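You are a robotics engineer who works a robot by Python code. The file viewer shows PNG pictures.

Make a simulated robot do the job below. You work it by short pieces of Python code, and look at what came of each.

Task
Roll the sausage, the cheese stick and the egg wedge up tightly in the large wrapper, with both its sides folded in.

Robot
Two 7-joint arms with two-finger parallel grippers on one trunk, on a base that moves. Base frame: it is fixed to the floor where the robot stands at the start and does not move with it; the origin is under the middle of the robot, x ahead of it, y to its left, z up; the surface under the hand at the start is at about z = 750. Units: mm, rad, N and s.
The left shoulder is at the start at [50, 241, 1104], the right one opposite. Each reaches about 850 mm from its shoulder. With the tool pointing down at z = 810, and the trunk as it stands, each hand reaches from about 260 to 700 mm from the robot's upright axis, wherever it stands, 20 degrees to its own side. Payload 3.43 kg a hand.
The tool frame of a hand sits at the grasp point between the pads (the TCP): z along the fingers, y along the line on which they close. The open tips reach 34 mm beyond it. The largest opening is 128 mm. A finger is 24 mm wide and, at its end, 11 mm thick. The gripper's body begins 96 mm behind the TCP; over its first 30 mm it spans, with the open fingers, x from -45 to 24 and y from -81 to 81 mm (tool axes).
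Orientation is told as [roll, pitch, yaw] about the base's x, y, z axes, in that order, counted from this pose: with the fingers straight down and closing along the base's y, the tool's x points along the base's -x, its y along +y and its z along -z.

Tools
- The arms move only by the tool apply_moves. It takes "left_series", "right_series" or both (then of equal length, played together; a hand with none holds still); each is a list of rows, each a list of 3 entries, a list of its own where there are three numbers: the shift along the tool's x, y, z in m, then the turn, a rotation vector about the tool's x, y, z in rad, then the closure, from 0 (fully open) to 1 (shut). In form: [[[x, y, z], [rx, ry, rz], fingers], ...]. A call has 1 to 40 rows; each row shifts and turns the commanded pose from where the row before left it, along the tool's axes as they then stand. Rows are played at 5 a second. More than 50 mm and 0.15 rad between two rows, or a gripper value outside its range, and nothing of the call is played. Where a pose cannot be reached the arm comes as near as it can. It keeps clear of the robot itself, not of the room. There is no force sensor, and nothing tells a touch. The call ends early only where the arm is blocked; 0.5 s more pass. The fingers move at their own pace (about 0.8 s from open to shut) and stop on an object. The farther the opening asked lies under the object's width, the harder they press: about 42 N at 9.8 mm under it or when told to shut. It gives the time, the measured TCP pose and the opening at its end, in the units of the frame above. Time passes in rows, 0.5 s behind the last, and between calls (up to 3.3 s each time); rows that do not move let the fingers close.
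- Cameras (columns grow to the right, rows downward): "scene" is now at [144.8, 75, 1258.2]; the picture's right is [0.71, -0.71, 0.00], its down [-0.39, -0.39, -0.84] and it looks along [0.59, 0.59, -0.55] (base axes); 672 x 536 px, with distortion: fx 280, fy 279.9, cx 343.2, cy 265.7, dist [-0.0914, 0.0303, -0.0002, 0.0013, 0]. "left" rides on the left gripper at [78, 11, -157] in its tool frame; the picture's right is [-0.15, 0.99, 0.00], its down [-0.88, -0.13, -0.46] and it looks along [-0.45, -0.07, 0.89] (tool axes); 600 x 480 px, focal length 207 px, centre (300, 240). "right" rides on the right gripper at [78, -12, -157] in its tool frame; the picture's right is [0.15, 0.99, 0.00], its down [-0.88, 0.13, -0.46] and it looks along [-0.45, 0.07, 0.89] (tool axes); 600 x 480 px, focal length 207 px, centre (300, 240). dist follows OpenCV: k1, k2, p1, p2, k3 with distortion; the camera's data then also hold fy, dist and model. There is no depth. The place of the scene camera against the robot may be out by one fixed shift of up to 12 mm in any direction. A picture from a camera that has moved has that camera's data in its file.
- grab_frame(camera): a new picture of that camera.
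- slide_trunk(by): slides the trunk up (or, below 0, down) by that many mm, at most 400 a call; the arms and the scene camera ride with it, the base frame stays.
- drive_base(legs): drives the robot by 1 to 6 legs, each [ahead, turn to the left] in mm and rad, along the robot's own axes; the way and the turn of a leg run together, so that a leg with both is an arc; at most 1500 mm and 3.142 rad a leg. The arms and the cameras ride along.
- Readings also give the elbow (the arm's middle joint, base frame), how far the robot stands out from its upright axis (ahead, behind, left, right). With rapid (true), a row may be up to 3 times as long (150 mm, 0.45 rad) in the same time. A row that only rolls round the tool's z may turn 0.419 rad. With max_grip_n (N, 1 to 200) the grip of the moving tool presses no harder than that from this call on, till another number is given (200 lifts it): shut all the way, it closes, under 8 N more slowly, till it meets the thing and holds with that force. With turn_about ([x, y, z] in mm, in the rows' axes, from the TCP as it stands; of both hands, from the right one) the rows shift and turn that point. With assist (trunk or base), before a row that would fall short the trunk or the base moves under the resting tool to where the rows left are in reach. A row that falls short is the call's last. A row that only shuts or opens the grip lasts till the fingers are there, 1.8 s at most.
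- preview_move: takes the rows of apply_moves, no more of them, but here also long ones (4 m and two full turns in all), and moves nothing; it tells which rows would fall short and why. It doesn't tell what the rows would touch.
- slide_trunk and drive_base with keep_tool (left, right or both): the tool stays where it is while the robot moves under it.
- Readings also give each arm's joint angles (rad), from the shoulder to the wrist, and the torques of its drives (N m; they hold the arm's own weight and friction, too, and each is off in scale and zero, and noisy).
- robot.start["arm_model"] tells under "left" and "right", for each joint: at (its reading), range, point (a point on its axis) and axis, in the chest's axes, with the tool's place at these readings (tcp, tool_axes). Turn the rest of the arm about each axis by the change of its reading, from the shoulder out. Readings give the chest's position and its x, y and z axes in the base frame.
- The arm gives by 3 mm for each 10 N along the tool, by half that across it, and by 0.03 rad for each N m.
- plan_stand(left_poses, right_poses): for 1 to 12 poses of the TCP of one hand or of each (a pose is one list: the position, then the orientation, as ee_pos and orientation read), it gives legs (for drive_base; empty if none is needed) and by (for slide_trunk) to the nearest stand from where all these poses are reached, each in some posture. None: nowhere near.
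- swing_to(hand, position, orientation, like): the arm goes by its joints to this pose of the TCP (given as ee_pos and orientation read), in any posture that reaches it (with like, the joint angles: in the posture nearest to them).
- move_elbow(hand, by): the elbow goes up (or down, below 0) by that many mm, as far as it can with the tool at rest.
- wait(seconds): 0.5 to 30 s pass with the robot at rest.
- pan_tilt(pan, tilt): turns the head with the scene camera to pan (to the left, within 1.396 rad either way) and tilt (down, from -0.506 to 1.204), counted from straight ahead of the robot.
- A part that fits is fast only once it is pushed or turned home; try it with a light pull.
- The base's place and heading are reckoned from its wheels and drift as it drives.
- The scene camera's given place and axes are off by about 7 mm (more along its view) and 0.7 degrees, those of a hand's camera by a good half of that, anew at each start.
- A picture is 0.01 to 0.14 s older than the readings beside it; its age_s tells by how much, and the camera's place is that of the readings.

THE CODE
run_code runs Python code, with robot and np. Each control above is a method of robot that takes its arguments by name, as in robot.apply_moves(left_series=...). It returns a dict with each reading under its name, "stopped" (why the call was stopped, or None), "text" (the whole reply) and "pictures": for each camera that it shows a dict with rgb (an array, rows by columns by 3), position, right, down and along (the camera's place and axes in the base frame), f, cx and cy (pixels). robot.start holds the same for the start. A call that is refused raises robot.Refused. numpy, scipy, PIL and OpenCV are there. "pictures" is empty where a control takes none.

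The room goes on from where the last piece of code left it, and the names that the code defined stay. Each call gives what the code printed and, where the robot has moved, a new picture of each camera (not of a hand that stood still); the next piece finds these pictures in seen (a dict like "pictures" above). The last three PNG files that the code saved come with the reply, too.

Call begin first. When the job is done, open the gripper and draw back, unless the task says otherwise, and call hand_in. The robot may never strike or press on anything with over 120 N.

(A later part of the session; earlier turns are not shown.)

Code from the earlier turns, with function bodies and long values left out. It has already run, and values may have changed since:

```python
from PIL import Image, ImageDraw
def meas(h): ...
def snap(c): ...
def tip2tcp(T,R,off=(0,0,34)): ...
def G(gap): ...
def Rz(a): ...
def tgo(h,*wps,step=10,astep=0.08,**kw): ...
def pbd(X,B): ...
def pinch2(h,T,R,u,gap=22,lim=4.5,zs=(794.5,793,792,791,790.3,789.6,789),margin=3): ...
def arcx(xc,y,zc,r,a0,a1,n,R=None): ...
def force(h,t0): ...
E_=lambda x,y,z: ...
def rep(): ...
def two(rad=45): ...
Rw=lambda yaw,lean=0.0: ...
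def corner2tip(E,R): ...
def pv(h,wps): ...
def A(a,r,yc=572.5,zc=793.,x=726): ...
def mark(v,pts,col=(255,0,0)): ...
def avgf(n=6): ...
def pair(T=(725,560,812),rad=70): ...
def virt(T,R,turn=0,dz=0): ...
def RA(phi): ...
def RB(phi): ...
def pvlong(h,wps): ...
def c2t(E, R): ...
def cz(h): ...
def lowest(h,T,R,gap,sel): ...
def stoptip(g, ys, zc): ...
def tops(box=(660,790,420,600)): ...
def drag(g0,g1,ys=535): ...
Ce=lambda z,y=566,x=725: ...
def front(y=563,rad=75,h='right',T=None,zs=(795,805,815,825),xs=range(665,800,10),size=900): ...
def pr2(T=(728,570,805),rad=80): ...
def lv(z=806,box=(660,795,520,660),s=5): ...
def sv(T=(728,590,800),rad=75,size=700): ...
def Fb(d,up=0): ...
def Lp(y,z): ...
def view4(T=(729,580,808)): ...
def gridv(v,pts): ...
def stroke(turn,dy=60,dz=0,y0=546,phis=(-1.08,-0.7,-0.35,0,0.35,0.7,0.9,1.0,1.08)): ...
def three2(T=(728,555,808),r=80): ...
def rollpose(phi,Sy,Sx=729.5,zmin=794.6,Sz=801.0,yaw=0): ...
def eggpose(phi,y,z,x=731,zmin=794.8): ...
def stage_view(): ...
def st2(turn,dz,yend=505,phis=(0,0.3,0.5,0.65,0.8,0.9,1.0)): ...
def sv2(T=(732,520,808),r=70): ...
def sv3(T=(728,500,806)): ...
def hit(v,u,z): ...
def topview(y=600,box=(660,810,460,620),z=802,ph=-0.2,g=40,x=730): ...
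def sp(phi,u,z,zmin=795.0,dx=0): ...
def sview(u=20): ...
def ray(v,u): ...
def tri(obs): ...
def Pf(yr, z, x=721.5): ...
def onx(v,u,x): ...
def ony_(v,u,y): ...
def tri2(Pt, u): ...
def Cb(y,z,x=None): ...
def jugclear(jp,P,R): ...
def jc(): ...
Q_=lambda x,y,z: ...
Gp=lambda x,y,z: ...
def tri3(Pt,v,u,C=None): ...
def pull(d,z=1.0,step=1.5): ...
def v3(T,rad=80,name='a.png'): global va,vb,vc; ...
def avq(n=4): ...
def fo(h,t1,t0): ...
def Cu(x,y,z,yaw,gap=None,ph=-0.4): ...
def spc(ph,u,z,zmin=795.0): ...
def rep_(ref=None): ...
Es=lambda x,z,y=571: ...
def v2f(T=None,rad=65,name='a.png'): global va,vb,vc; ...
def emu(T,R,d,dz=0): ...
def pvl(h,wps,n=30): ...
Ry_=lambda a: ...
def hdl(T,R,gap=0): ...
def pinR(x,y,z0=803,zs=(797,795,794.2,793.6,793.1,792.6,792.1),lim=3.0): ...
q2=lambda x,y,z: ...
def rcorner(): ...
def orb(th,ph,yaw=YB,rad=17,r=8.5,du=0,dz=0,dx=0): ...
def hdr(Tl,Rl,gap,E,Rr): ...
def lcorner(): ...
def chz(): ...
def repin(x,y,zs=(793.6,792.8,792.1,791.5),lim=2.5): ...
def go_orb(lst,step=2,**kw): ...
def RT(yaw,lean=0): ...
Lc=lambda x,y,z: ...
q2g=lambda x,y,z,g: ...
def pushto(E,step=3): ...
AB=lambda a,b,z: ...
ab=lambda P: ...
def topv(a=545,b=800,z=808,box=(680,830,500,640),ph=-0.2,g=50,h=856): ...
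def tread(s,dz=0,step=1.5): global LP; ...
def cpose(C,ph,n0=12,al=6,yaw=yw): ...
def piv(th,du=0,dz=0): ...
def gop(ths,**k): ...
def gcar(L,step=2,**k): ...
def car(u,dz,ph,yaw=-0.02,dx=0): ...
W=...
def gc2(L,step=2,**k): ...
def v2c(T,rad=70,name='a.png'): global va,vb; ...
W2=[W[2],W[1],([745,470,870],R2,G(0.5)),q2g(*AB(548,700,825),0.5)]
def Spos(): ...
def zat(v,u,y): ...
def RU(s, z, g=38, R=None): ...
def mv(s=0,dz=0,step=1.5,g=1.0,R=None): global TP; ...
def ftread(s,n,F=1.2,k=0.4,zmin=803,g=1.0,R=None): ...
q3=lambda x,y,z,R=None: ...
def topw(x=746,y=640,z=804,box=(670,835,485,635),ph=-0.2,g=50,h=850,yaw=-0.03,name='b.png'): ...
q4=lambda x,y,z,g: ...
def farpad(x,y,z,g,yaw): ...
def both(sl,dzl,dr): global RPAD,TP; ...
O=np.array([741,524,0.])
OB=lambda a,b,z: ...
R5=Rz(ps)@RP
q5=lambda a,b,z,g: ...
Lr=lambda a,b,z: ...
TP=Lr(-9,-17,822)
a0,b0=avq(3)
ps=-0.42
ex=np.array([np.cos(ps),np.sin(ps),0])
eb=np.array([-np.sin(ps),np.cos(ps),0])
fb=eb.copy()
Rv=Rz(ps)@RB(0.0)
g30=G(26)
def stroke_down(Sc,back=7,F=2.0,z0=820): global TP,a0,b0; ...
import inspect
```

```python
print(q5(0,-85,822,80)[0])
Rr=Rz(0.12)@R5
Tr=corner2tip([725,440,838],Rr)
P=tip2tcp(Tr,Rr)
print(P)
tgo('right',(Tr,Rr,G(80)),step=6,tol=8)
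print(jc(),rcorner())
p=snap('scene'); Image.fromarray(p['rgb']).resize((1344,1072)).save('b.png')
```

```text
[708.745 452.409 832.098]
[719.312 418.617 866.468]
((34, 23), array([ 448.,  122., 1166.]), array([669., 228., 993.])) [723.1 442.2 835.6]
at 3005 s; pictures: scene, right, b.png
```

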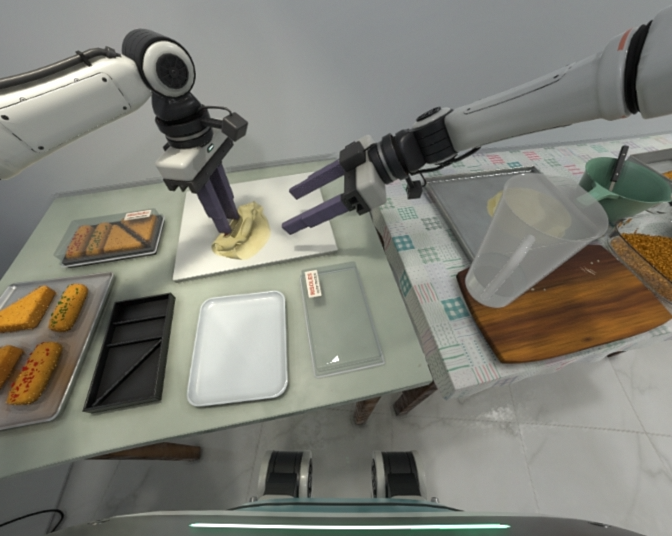

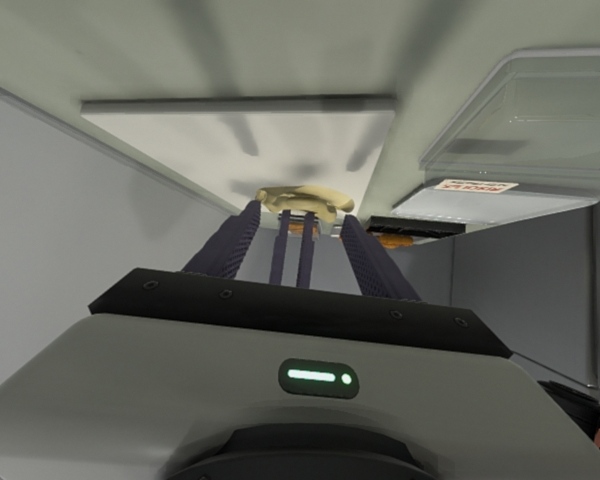

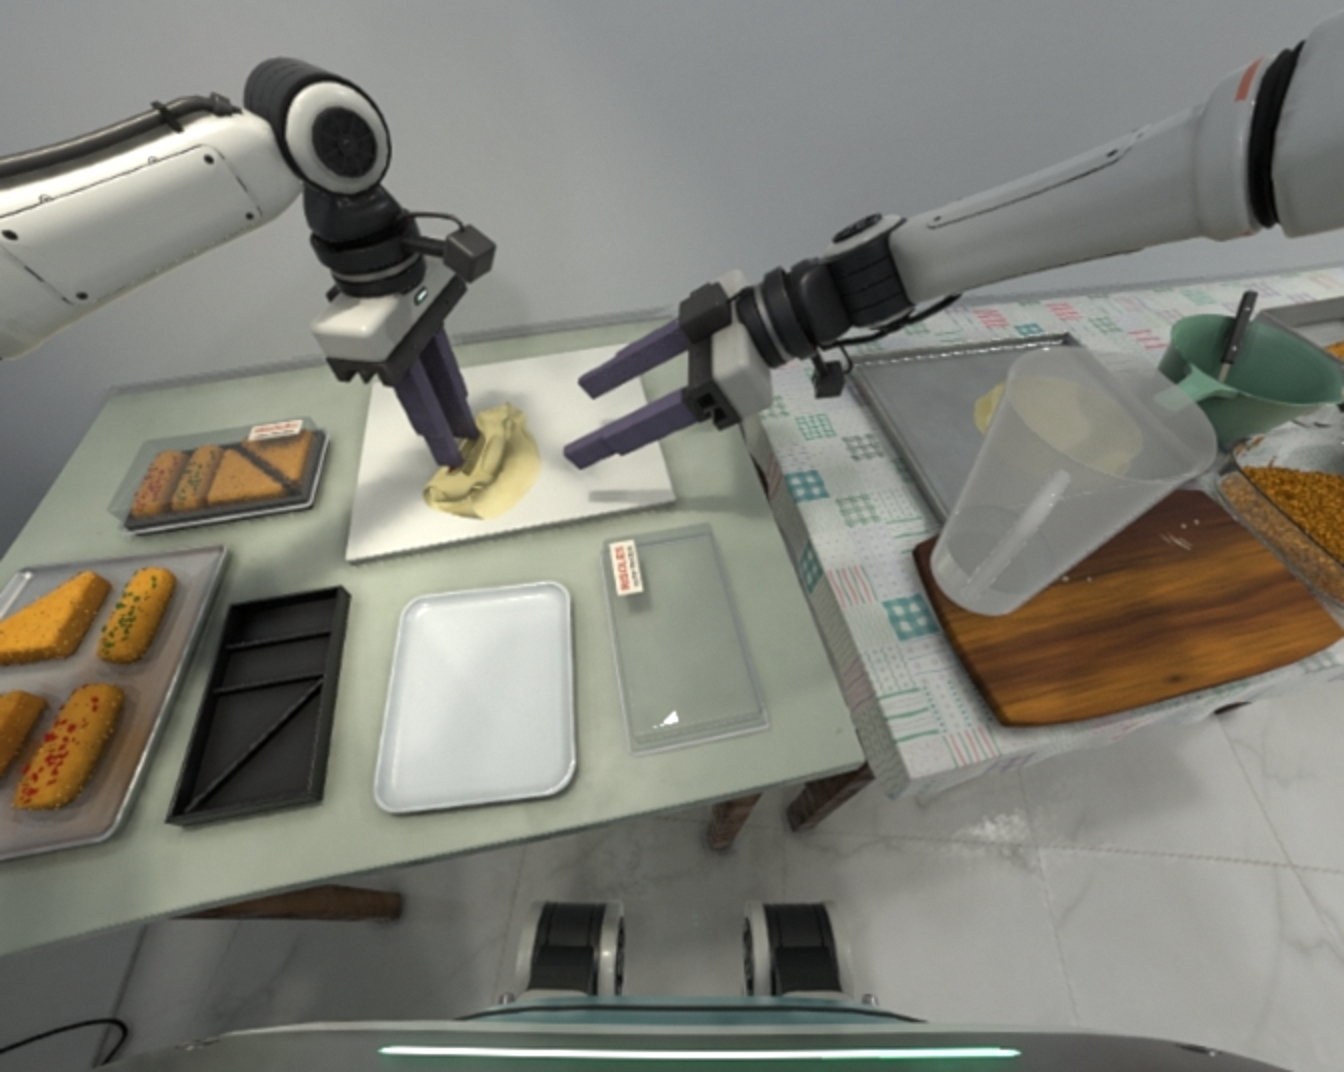

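```python
a1,b0=avq(2)
print(fo('left',a1,a0))
ftread(-3,5,F=3.0,k=0.25,zmin=803,g=g30)
v3(np.array([742,540,800]),100)
```

```text
[ 0.41  0.02 -2.13]
[753.6 565.7 811. ] [754.9 563.9 809. ] [ 0.08 -0.9  -2.5 ] [-0.52  0.06  0.59]
[752.4 562.9 810.9] [753.1 561.8 810.4] [ 0.11 -0.14 -2.36] [-0.21  0.65  0.08]
[751.2 560.2 810.7] [752.2 558.8 809.4] [ 0.05 -0.87 -2.57] [-0.29  0.71  0.54]
[750.  557.4 810.6] [752.  556.1 810.1] [-0.05 -0.49 -2.66] [-1.05  0.14  0.76]
[748.7 554.7 810.5] [749.9 553.3 810.3] [-0.45 -0.99 -2.66] [-0.09  0.09 -0.04]
at 3012 s; pictures: scene, left, a.png
```

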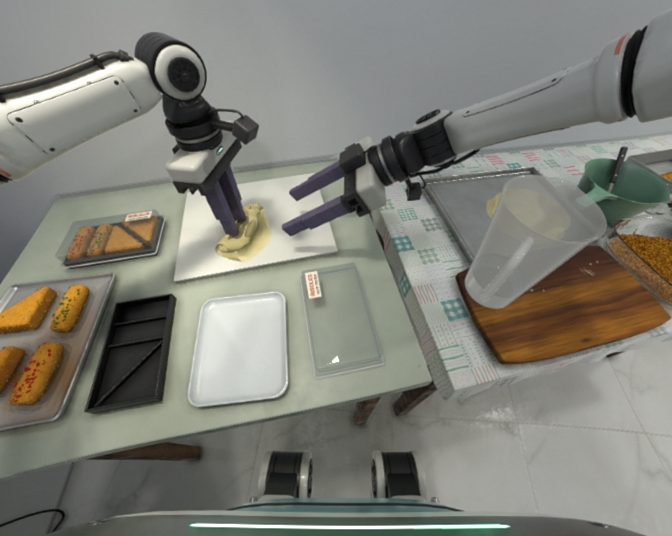

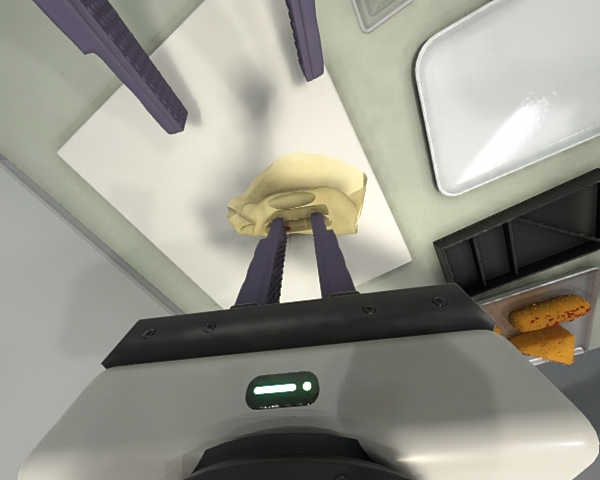

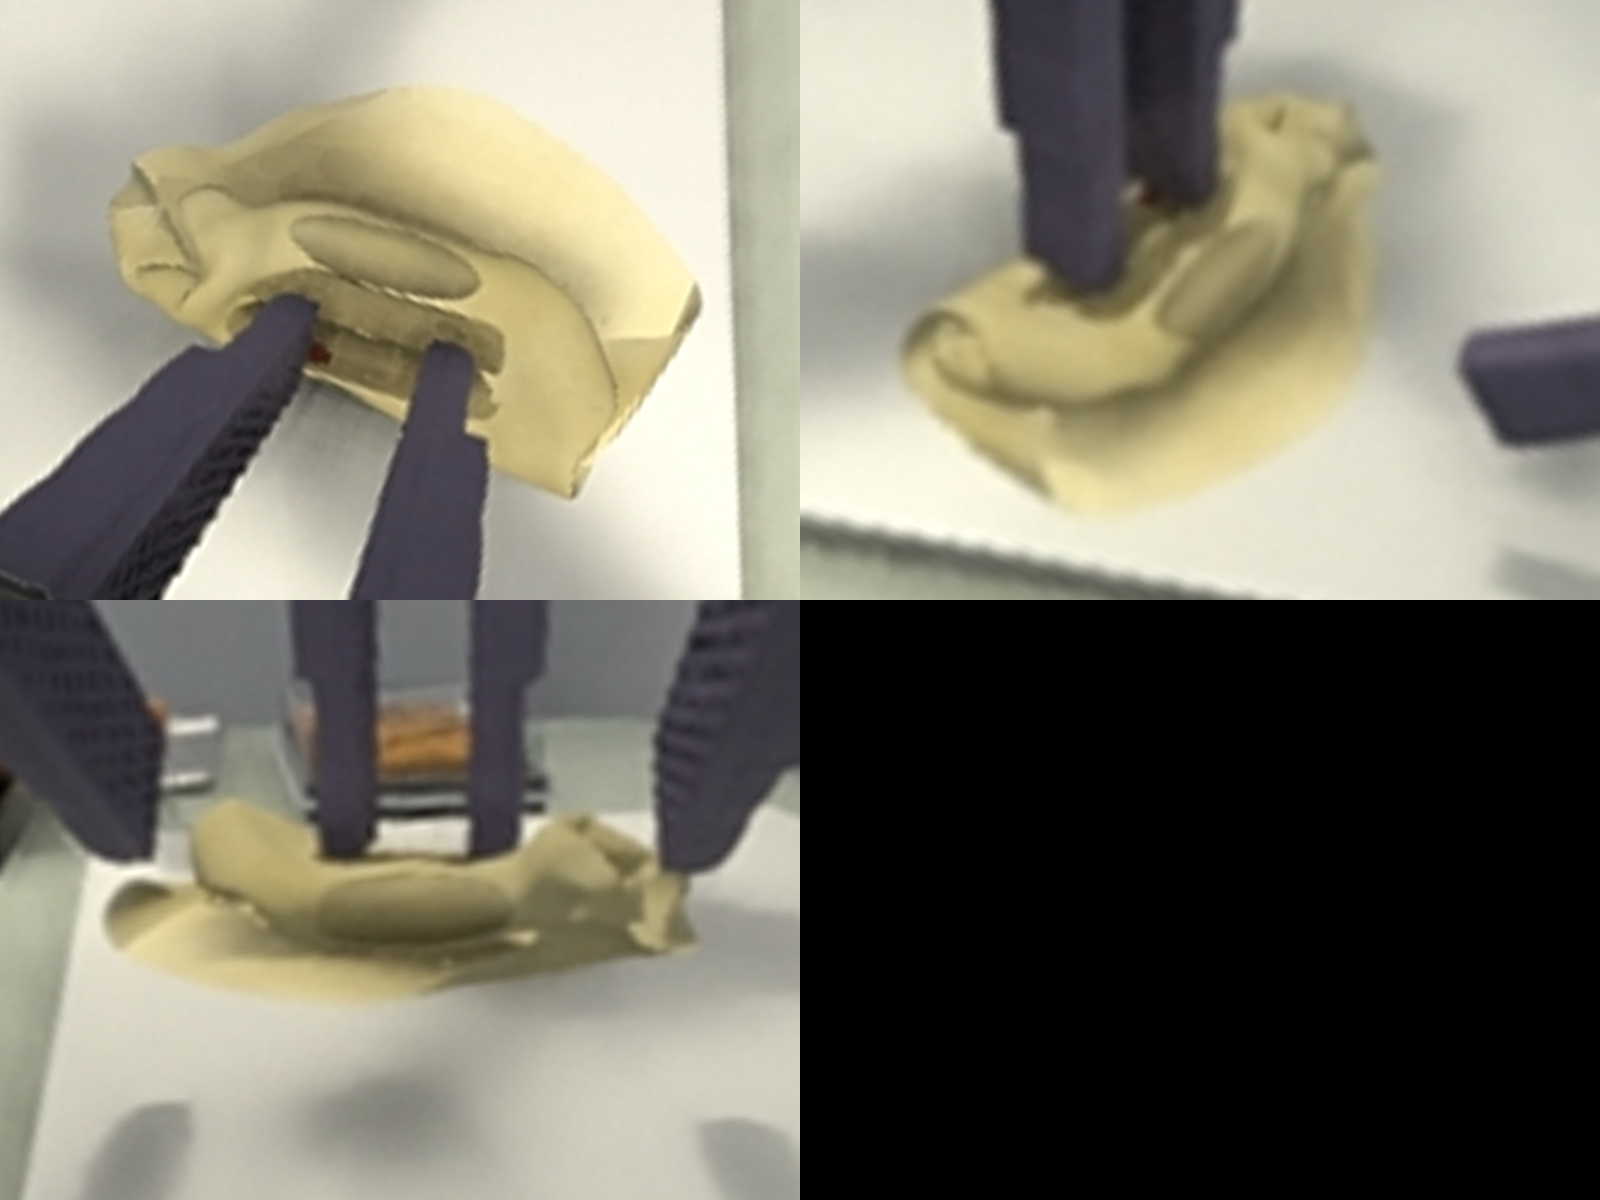

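```python
ftread(-3,5,F=3.0,k=0.25,zmin=803,g=g30)
v3(np.array([742,540,800]),100)
```

```text
[747.5 552.  810.5] [749.2 550.5 810.8] [-0.18 -1.13 -2.76] [-0.2   0.47 -0.34]
[746.3 549.2 810.5] [747.8 547.8 811. ] [-0.84 -0.51 -3.92] [ 0.09  0.37 -0.19]
[745.1 546.5 810.7] [745.6 543.9 809.8] [ 0.01 -0.63 -4.01] [0.04 0.24 0.52]
[743.8 543.7 810.9] [744.  540.5 810.7] [ 0.19 -1.27 -4.09] [-0.1   0.6   0.06]
[742.6 541.  811.2] [743.6 539.2 811.8] [ 0.09 -0.67 -3.72] [-0.53  0.3   0.03]
at 3020 s; pictures: scene, left, a.png
```

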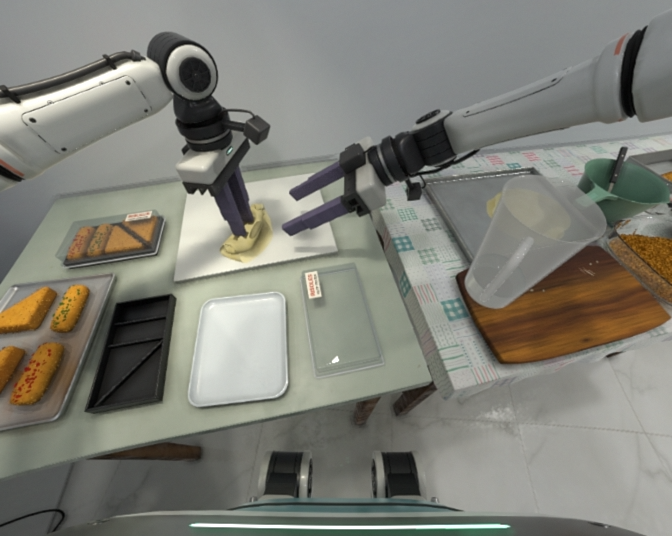

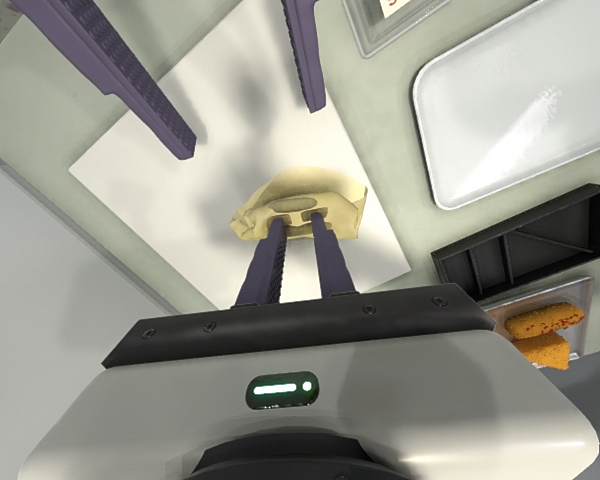

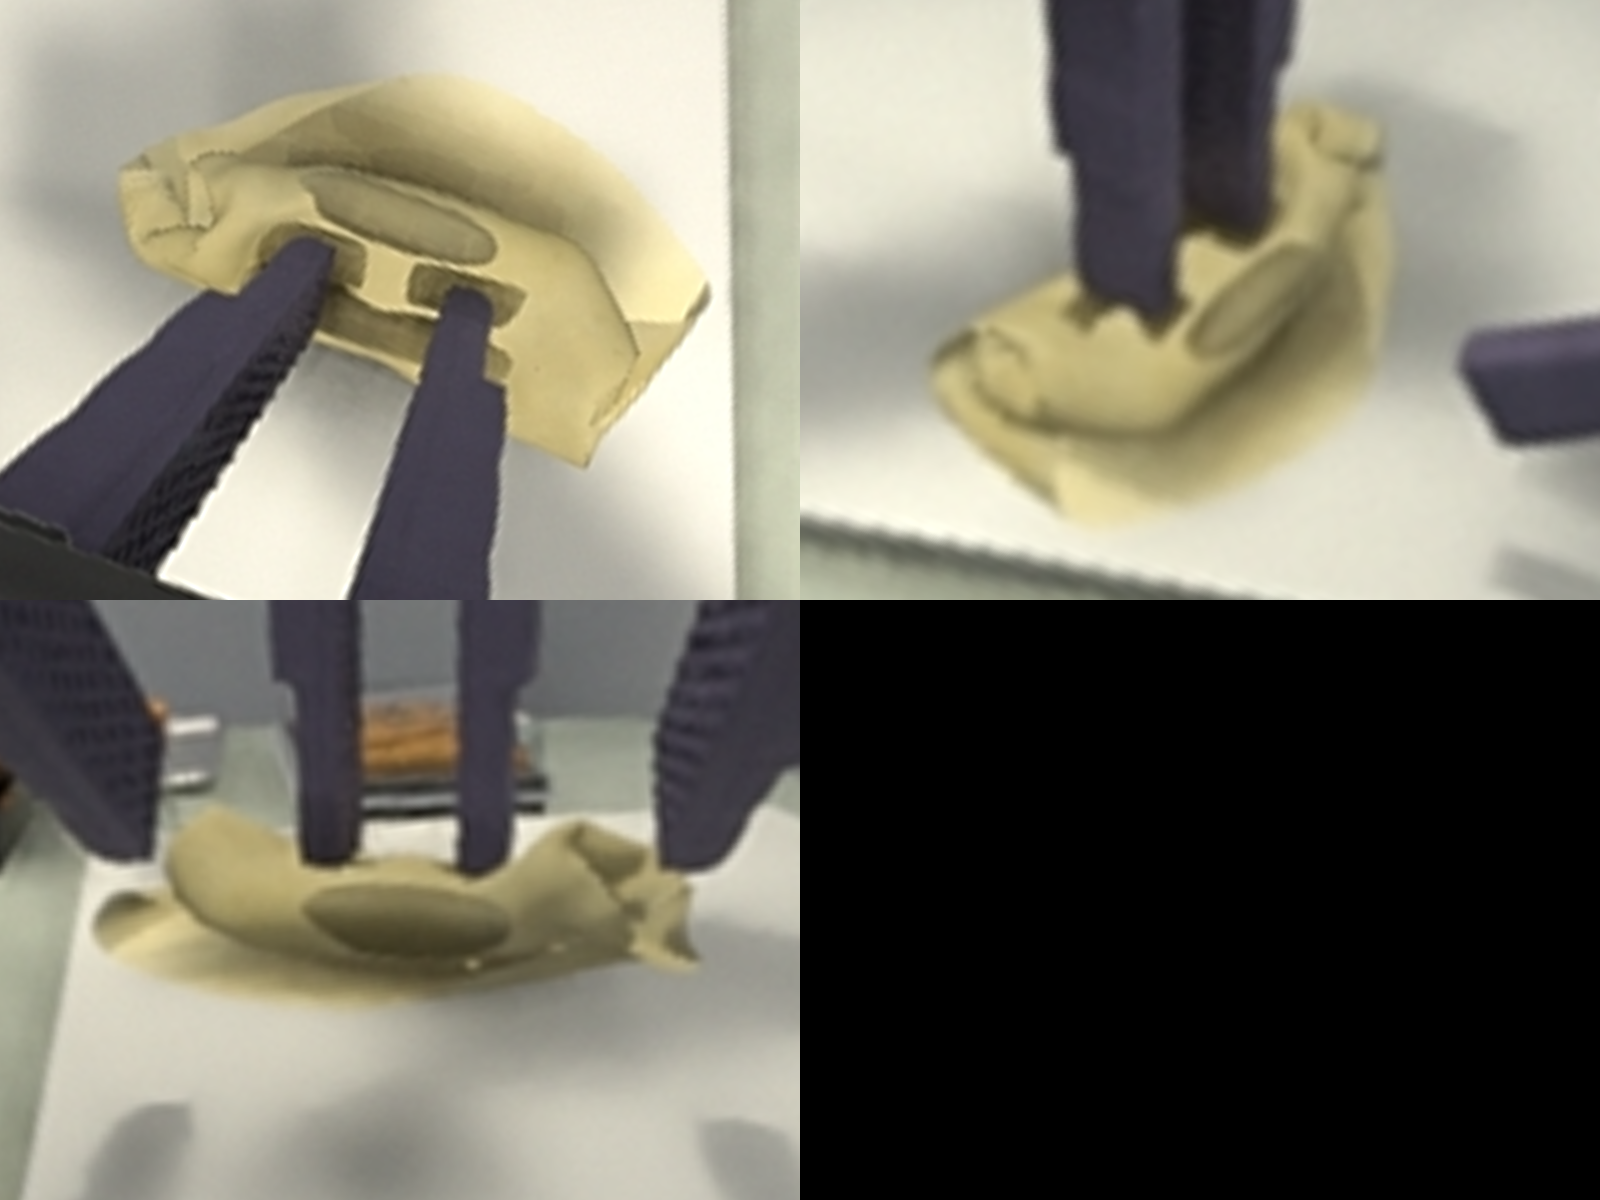

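```python
mv(0,8,g=g30); mv(0,15,g=g30)
pl=topw(750,600,805,(660,830,470,610),yaw=-0.35)
v3(np.array([742,540,800]),100)
```

```text
[742.6 541.  819.2] [743.9 538.9 818.2] [-0.04 -0.5  -0.25] [-0.17  0.49  0.13]
[742.6 541.  834.2] [744.1 538.2 831.9] [ 0.08 -0.46 -0.36] [-0.05  0.57 -0.39]
[ 725.  564. 1056.]
at 3026 s; pictures: scene, left, b.png, a.png
```

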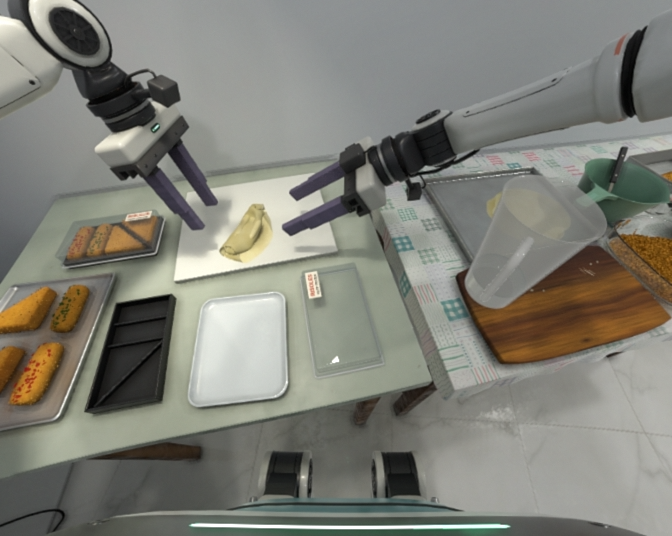

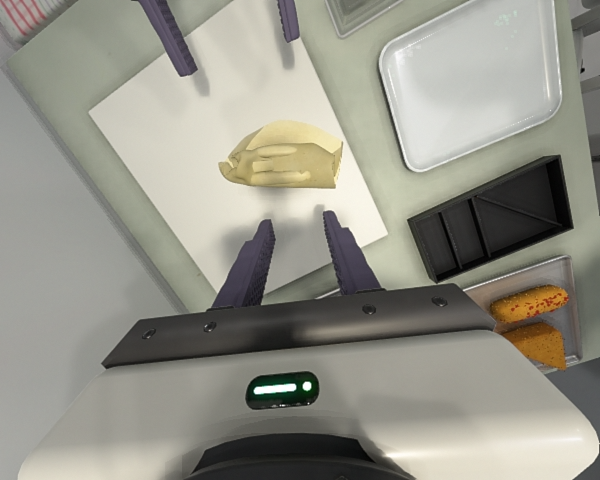

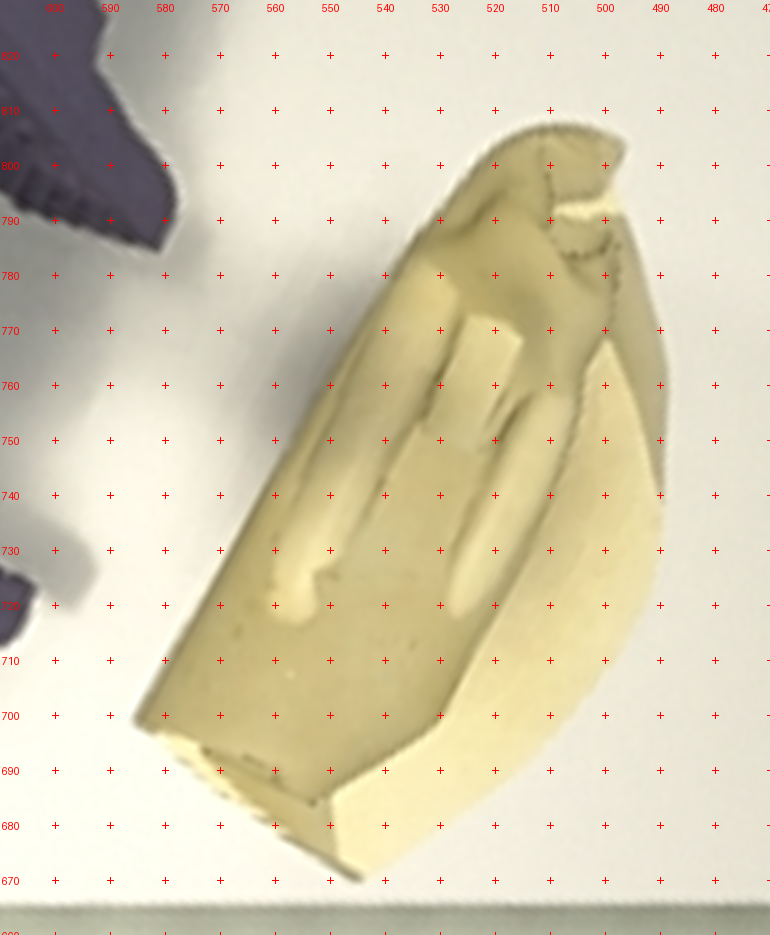

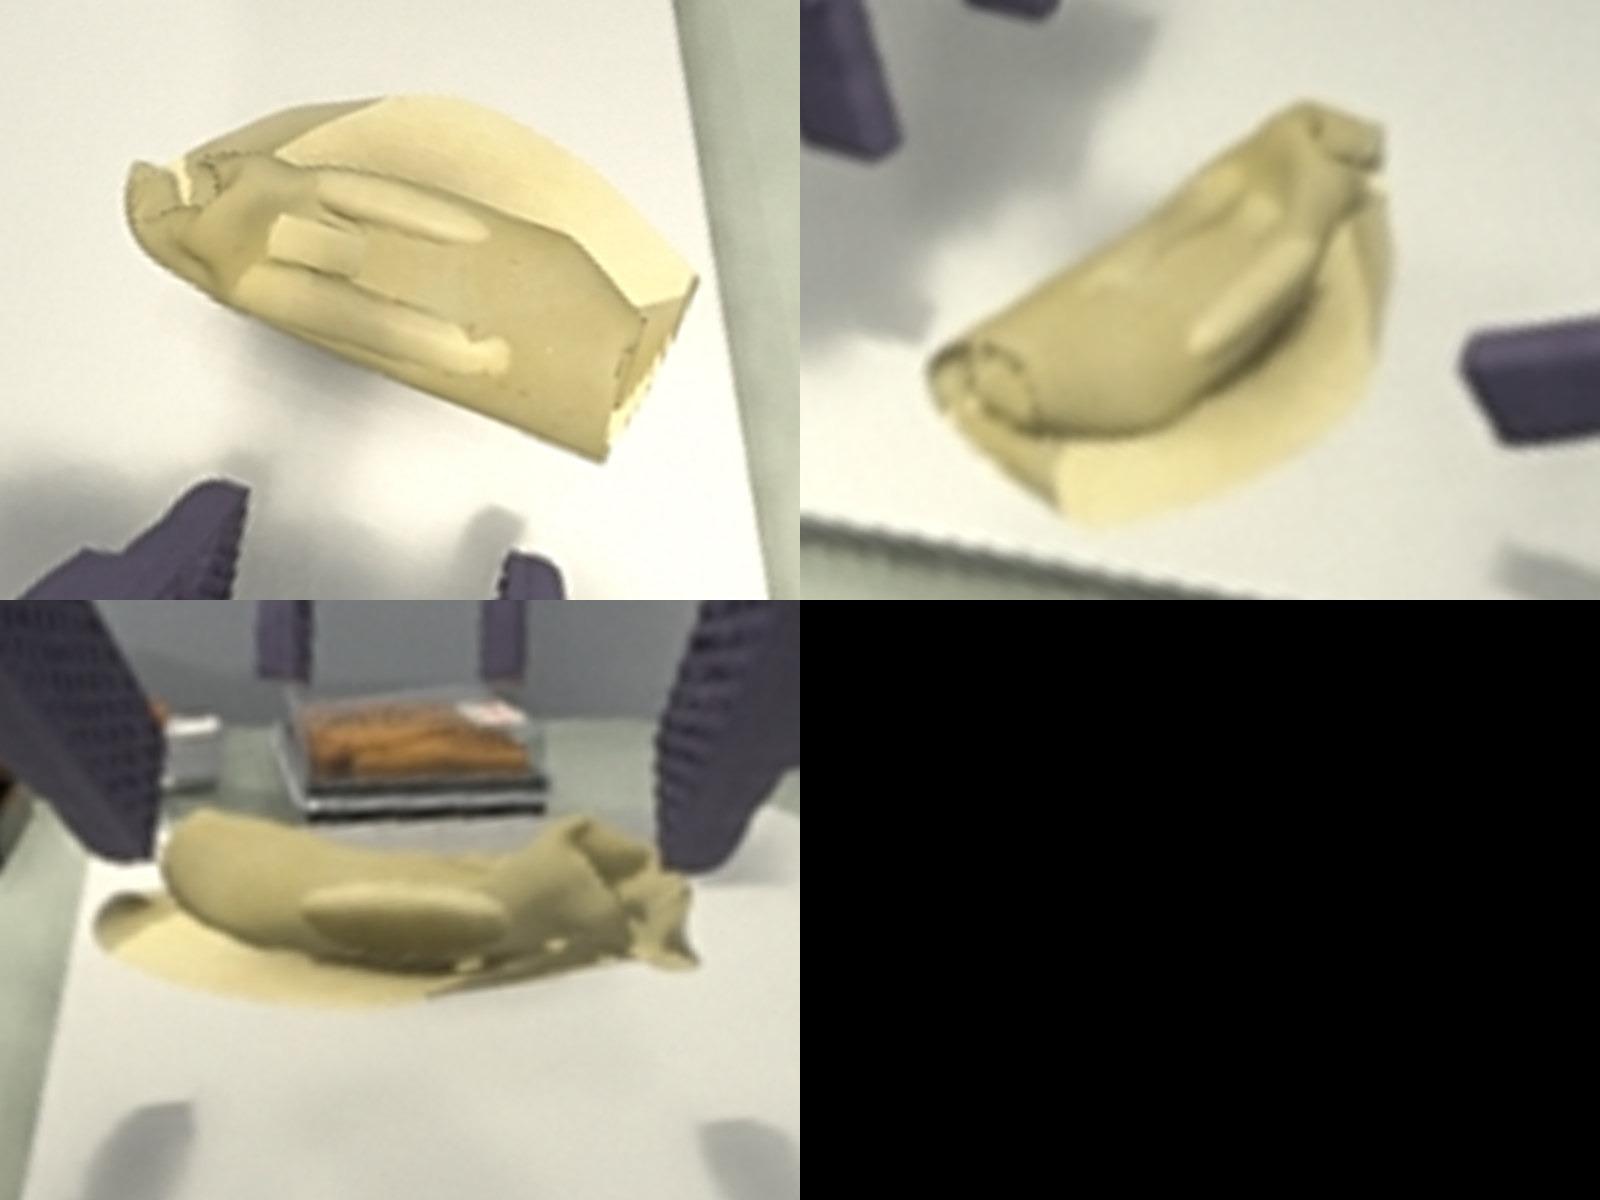

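```python
stroke_down((750.5,544))
ftread(-3,9,F=3.0,k=0.25,zmin=803,g=g30)
v3(np.array([738,528,800]),100)
```

```text
[753.4 550.4 816.5] [755.6 547.4 816.4] [-0.02  0.29  0.17] [ 0.25 -0.03  0.25]
[753.4 550.4 813. ] [755.7 548.3 811.8] [-0.38 -0.27 -1.3 ] [ 0.31  0.27 -0.14]
[753.4 550.4 812. ] [755.6 548.2 811.6] [-0.43 -0.14 -2.03] [-0.48 -0.06  0.64]
[752.1 547.7 812. ] [753.2 545.4 811.3] [-0.82  0.23 -2.3 ] [-0.5  -0.1   0.18]
[750.9 544.9 811.8] [753.4 543.3 810.5] [-0.13 -0.49 -2.8 ] [-0.85  0.25  0.41]
[749.7 542.2 811.8] [750.8 541.4 810.9] [-0.14 -0.47 -2.48] [ 0.16  0.06 -0.46]
[748.5 539.4 811.6] [749.1 538.2 812. ] [-0.4  -0.85 -2.42] [ 0.25 -0.15  0.37]
[747.2 536.7 811.5] [748.6 535.  810.9] [-0.15 -0.97 -2.93] [-0.14  0.32  0.04]
[746.  534.  811.5] [748.2 532.5 811.3] [-0.14 -1.1  -3.12] [0.12 0.19 0.22]
[744.8 531.2 811.5] [745.8 529.4 811.6] [-0.54 -0.53 -4.09] [-0.12 -0.22  0.41]
[743.6 528.5 811.8] [744.9 524.9 811.4] [ 0.58 -0.56 -3.98] [ 0.39  0.92 -0.41]
[742.3 525.7 812. ] [743.8 523.2 811.3] [ 0.13 -0.57 -2.49] [-0.13  0.09 -0.13]
at 3046 s; pictures: scene, left, a.png
```

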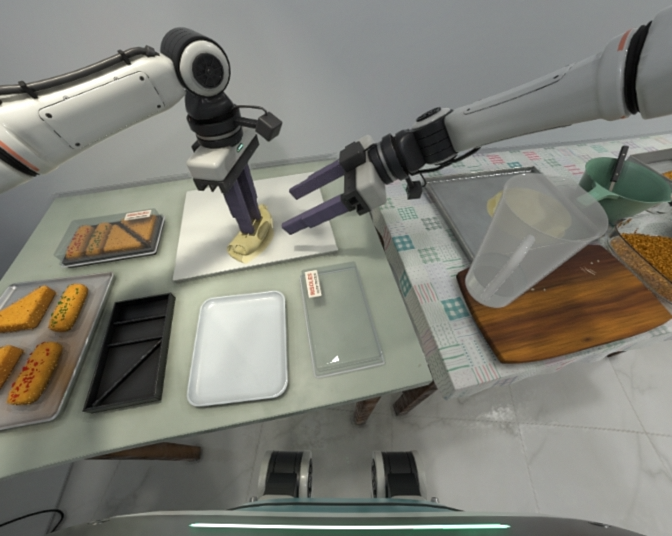

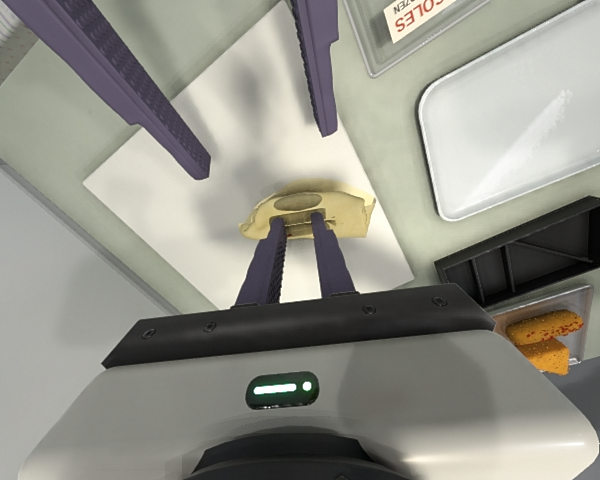

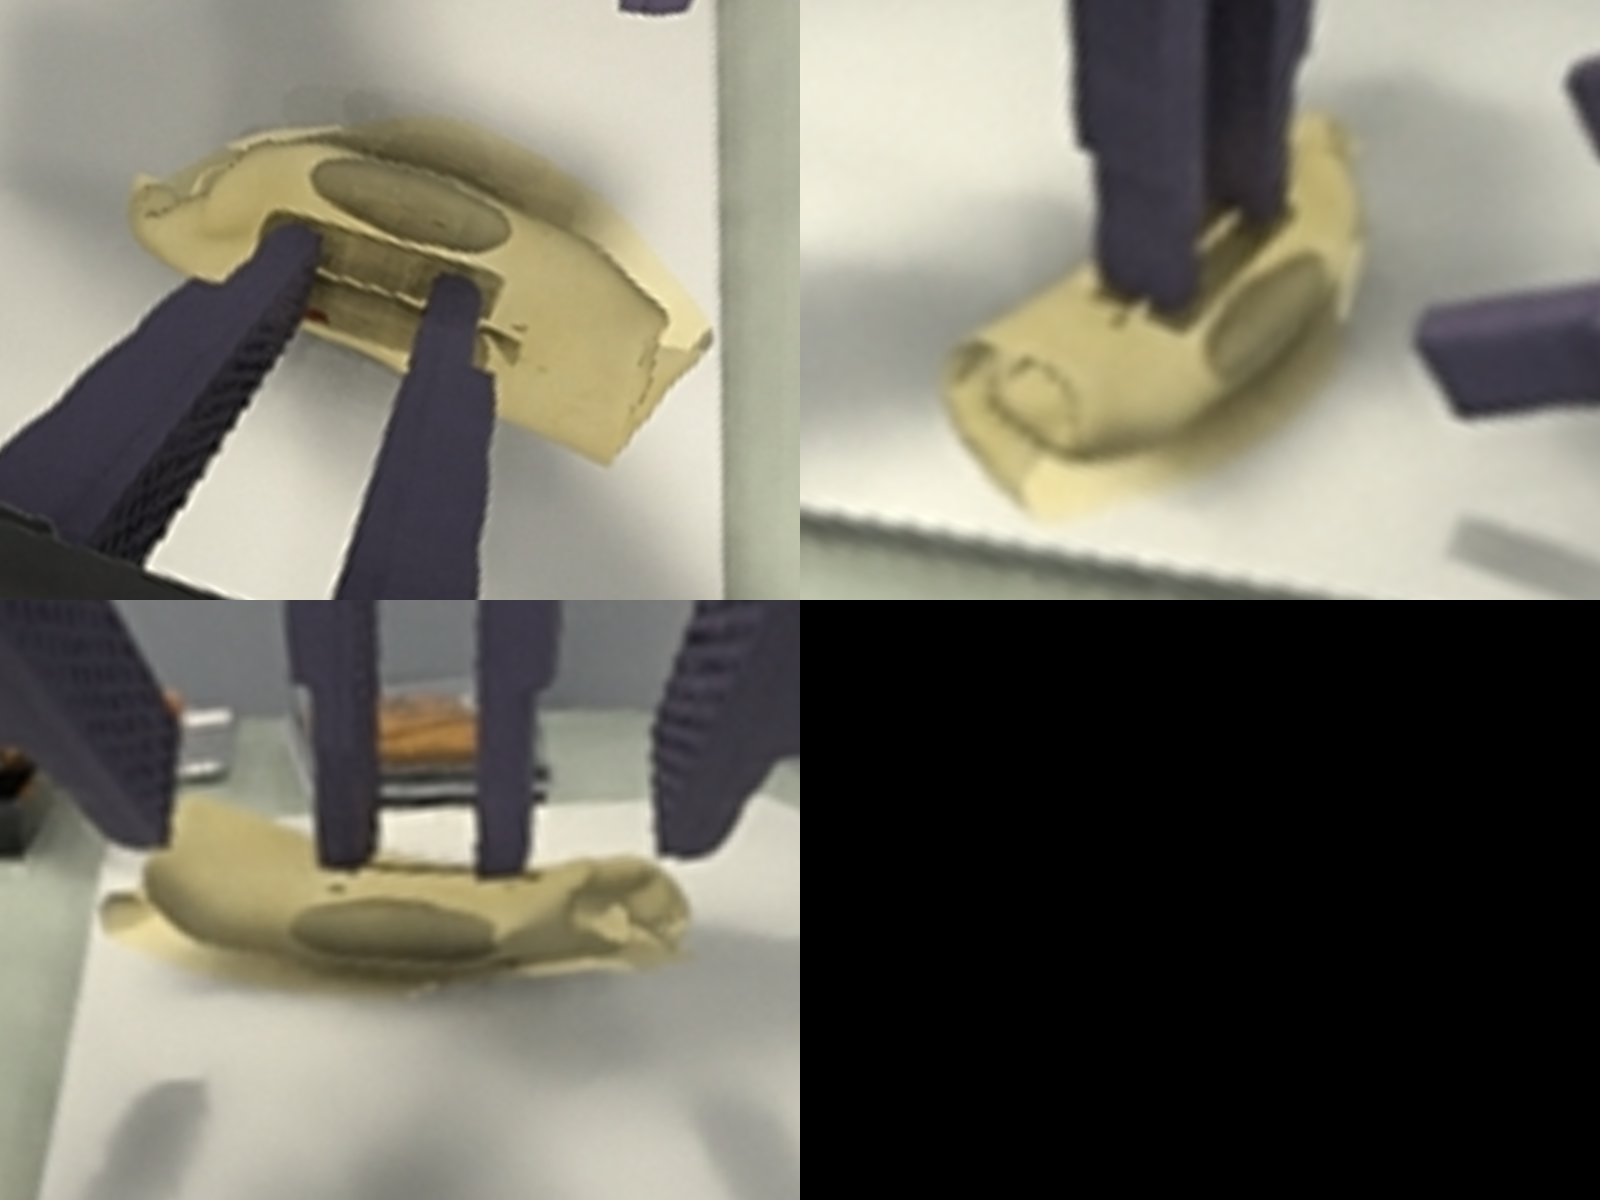

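```python
ftread(-3,1,F=3.0,k=0.25,zmin=803,g=g30)
mv(0,8,g=g30); mv(0,15,g=g30)
pl=topw(745,585,805,(660,830,465,605),yaw=-0.35)
v3(np.array([738,528,800]),100)
```

```text
[741.1 523.  812. ] [742.4 519.7 810.6] [ 0.23 -0.61 -1.99] [-0.09  0.19 -0.15]
[741.1 523.  820. ] [742.7 520.1 817.9] [-0.13 -0.63 -0.44] [-0.72 -0.72  0.43]
[741.1 523.  835. ] [743.2 519.6 833.7] [ 0.14 -0.33 -0.25] [-0.51 -0.44 -0.21]
[ 721.  548. 1057.]
at 3054 s; pictures: scene, left, b.png, a.png
```

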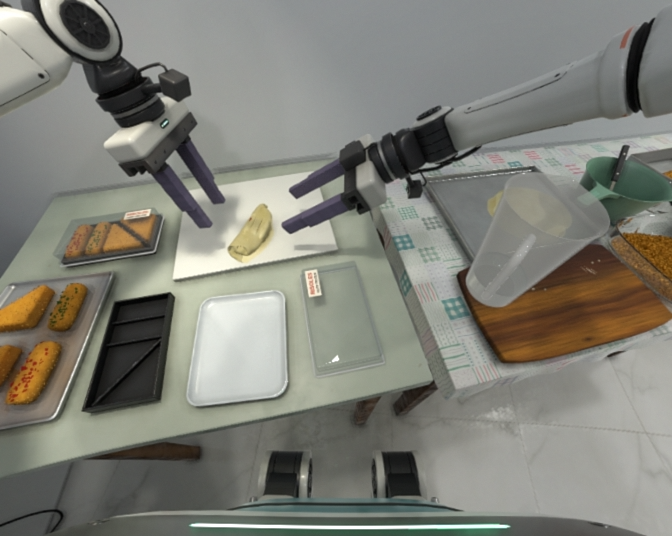

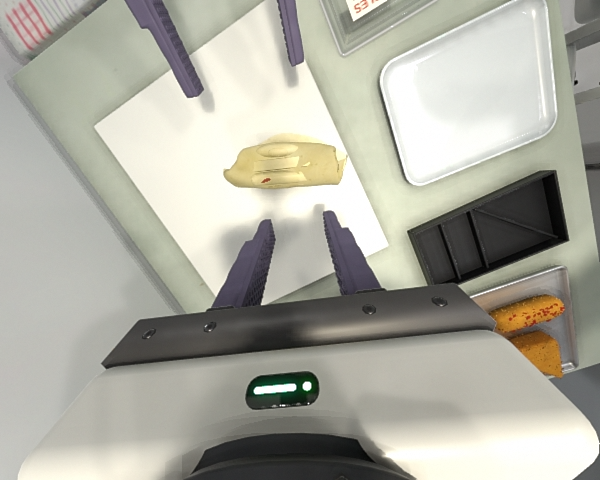

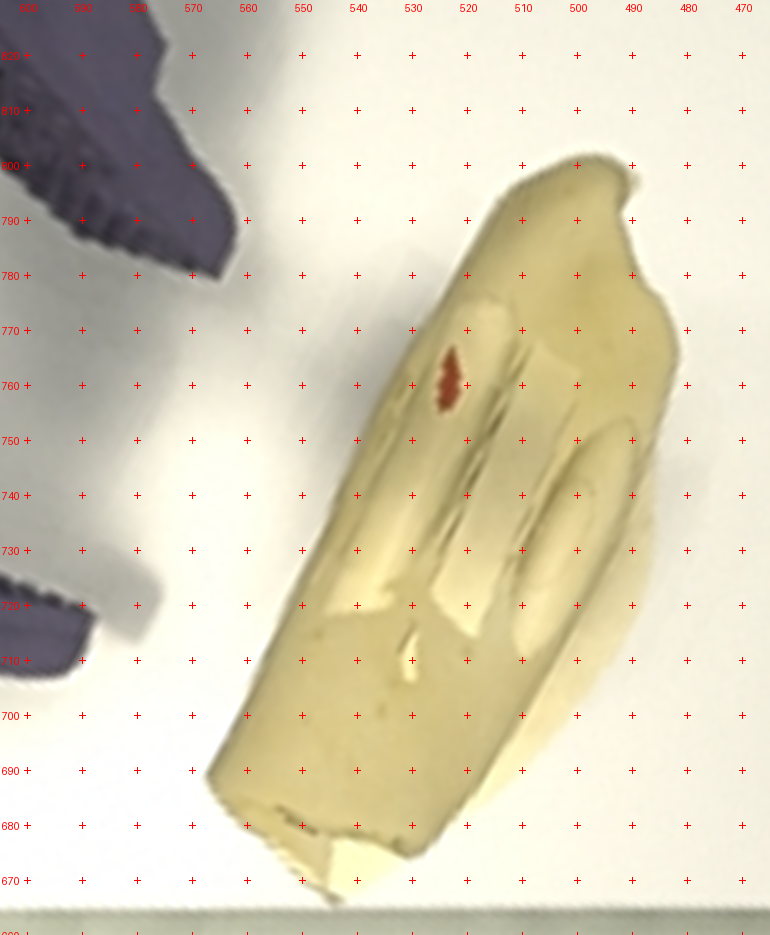

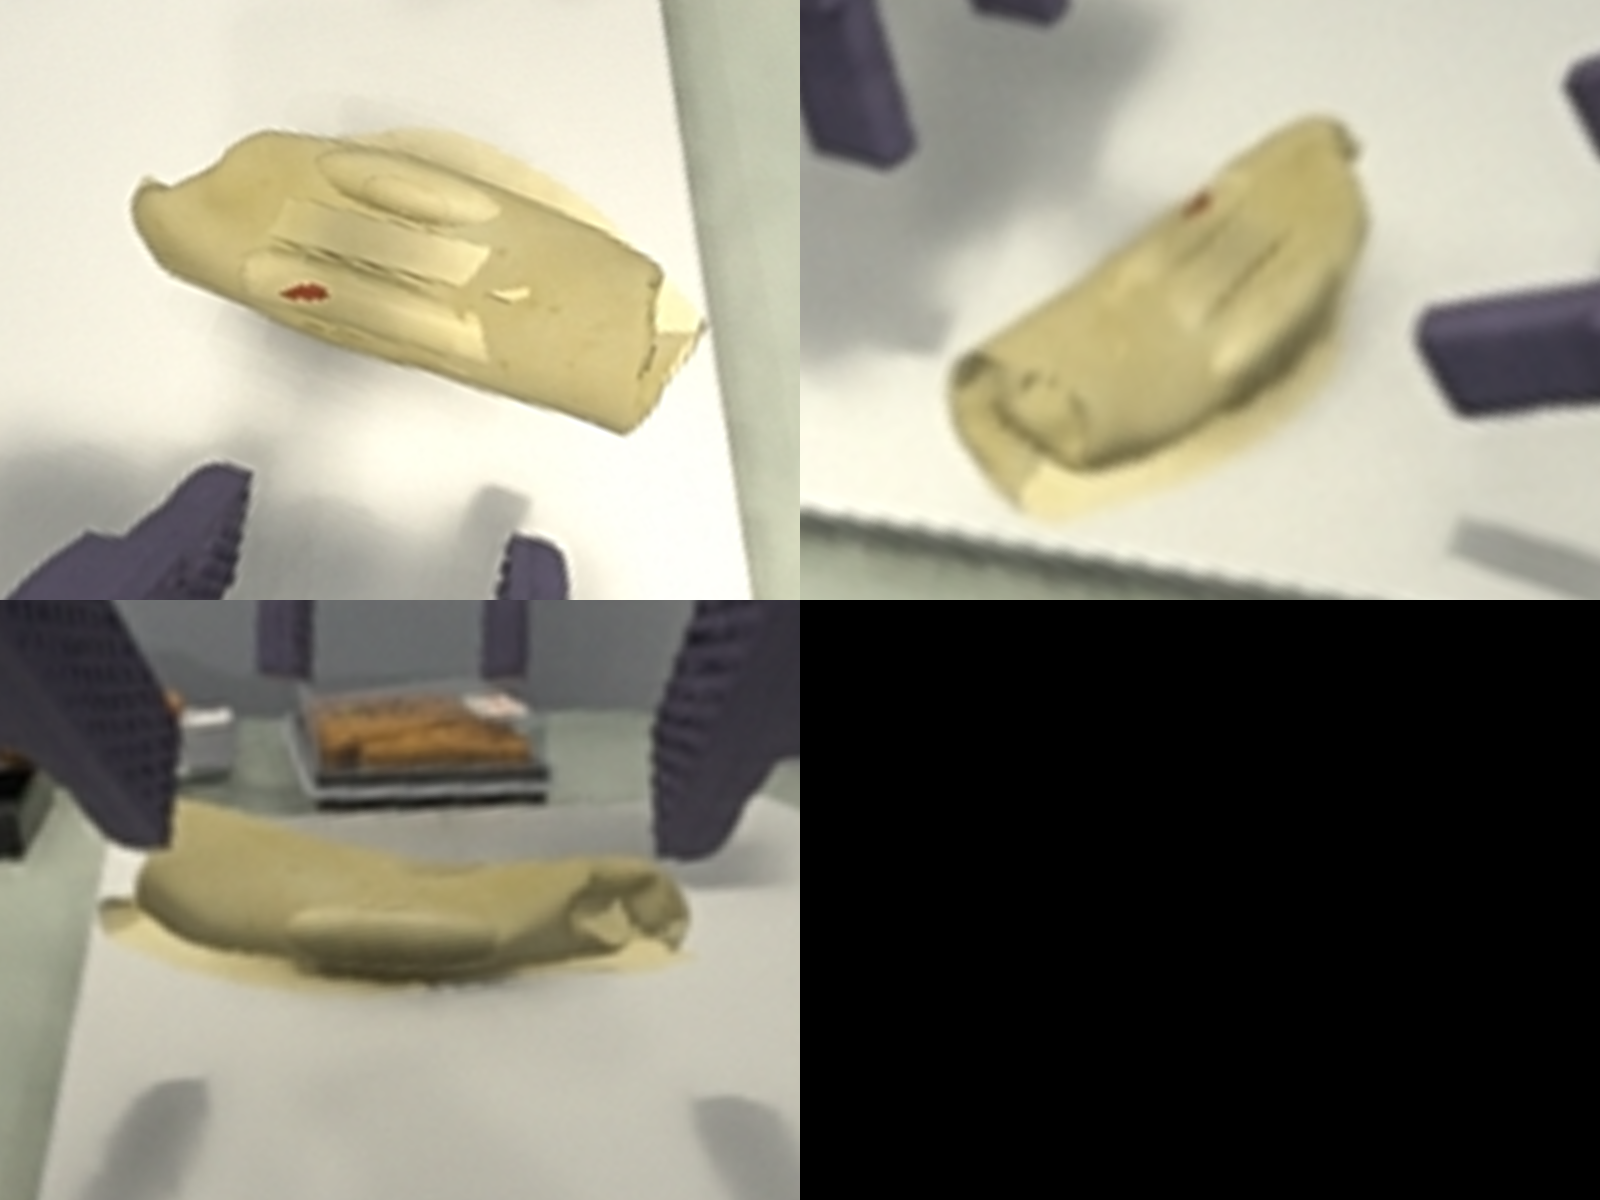

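```python
stroke_down((744,529.5))
ftread(-3,9,F=2.7,k=0.25,zmin=803,g=g30)
v3(np.array([733,515,800]),100)
```

```text
[746.9 535.9 816.5] [747.4 533.9 813.6] [-0.06 -0.07  0.18] [-0.23 -0.5   0.69]
[746.9 535.9 813. ] [747.7 534.  811.3] [-0.18  0.3  -1.22] [ 0.22 -0.01 -0.07]
[746.9 535.9 812. ] [748.4 533.5 811.2] [ 0.1   0.12 -2.8 ] [ 0.52  1.03 -0.1 ]
[745.6 533.2 812. ] [747.5 531.3 810.4] [ 0.17 -0.97 -2.38] [ 0.41  0.09 -0.09]
[744.4 530.4 811.9] [745.1 529.4 811.2] [-0.12 -1.12 -2.67] [0.08 0.18 0.18]
[743.2 527.7 811.9] [745.2 526.5 810.6] [ 0.22 -1.3  -3.97] [-0.04 -0.07  0.03]
[742.  524.9 812.2] [744.1 523.  812.6] [ 0.11 -0.93 -2.65] [ 0.34  0.14 -0.29]
[740.7 522.2 812.2] [741.9 519.7 810.9] [ 0.2  -0.55 -2.55] [-0.2  -0.24  0.47]
[739.5 519.5 812.2] [740.8 517.5 811.1] [ 0.3  -0.85 -2.56] [ 0.33  0.08 -0.27]
[738.3 516.7 812.1] [741.  515.5 811.1] [ 0.44 -0.39 -2.55] [ 0.52  0.36 -0.04]
[737.1 514.  812.1] [739.3 512.1 809.7] [ 0.31 -0.76 -2.71] [-0.37 -0.31 -0.09]
[735.8 511.2 812.1] [737.5 509.4 811. ] [ 0.47 -0.76 -2.67] [0.18 0.34 0.16]
at 3074 s; pictures: scene, left, a.png
```

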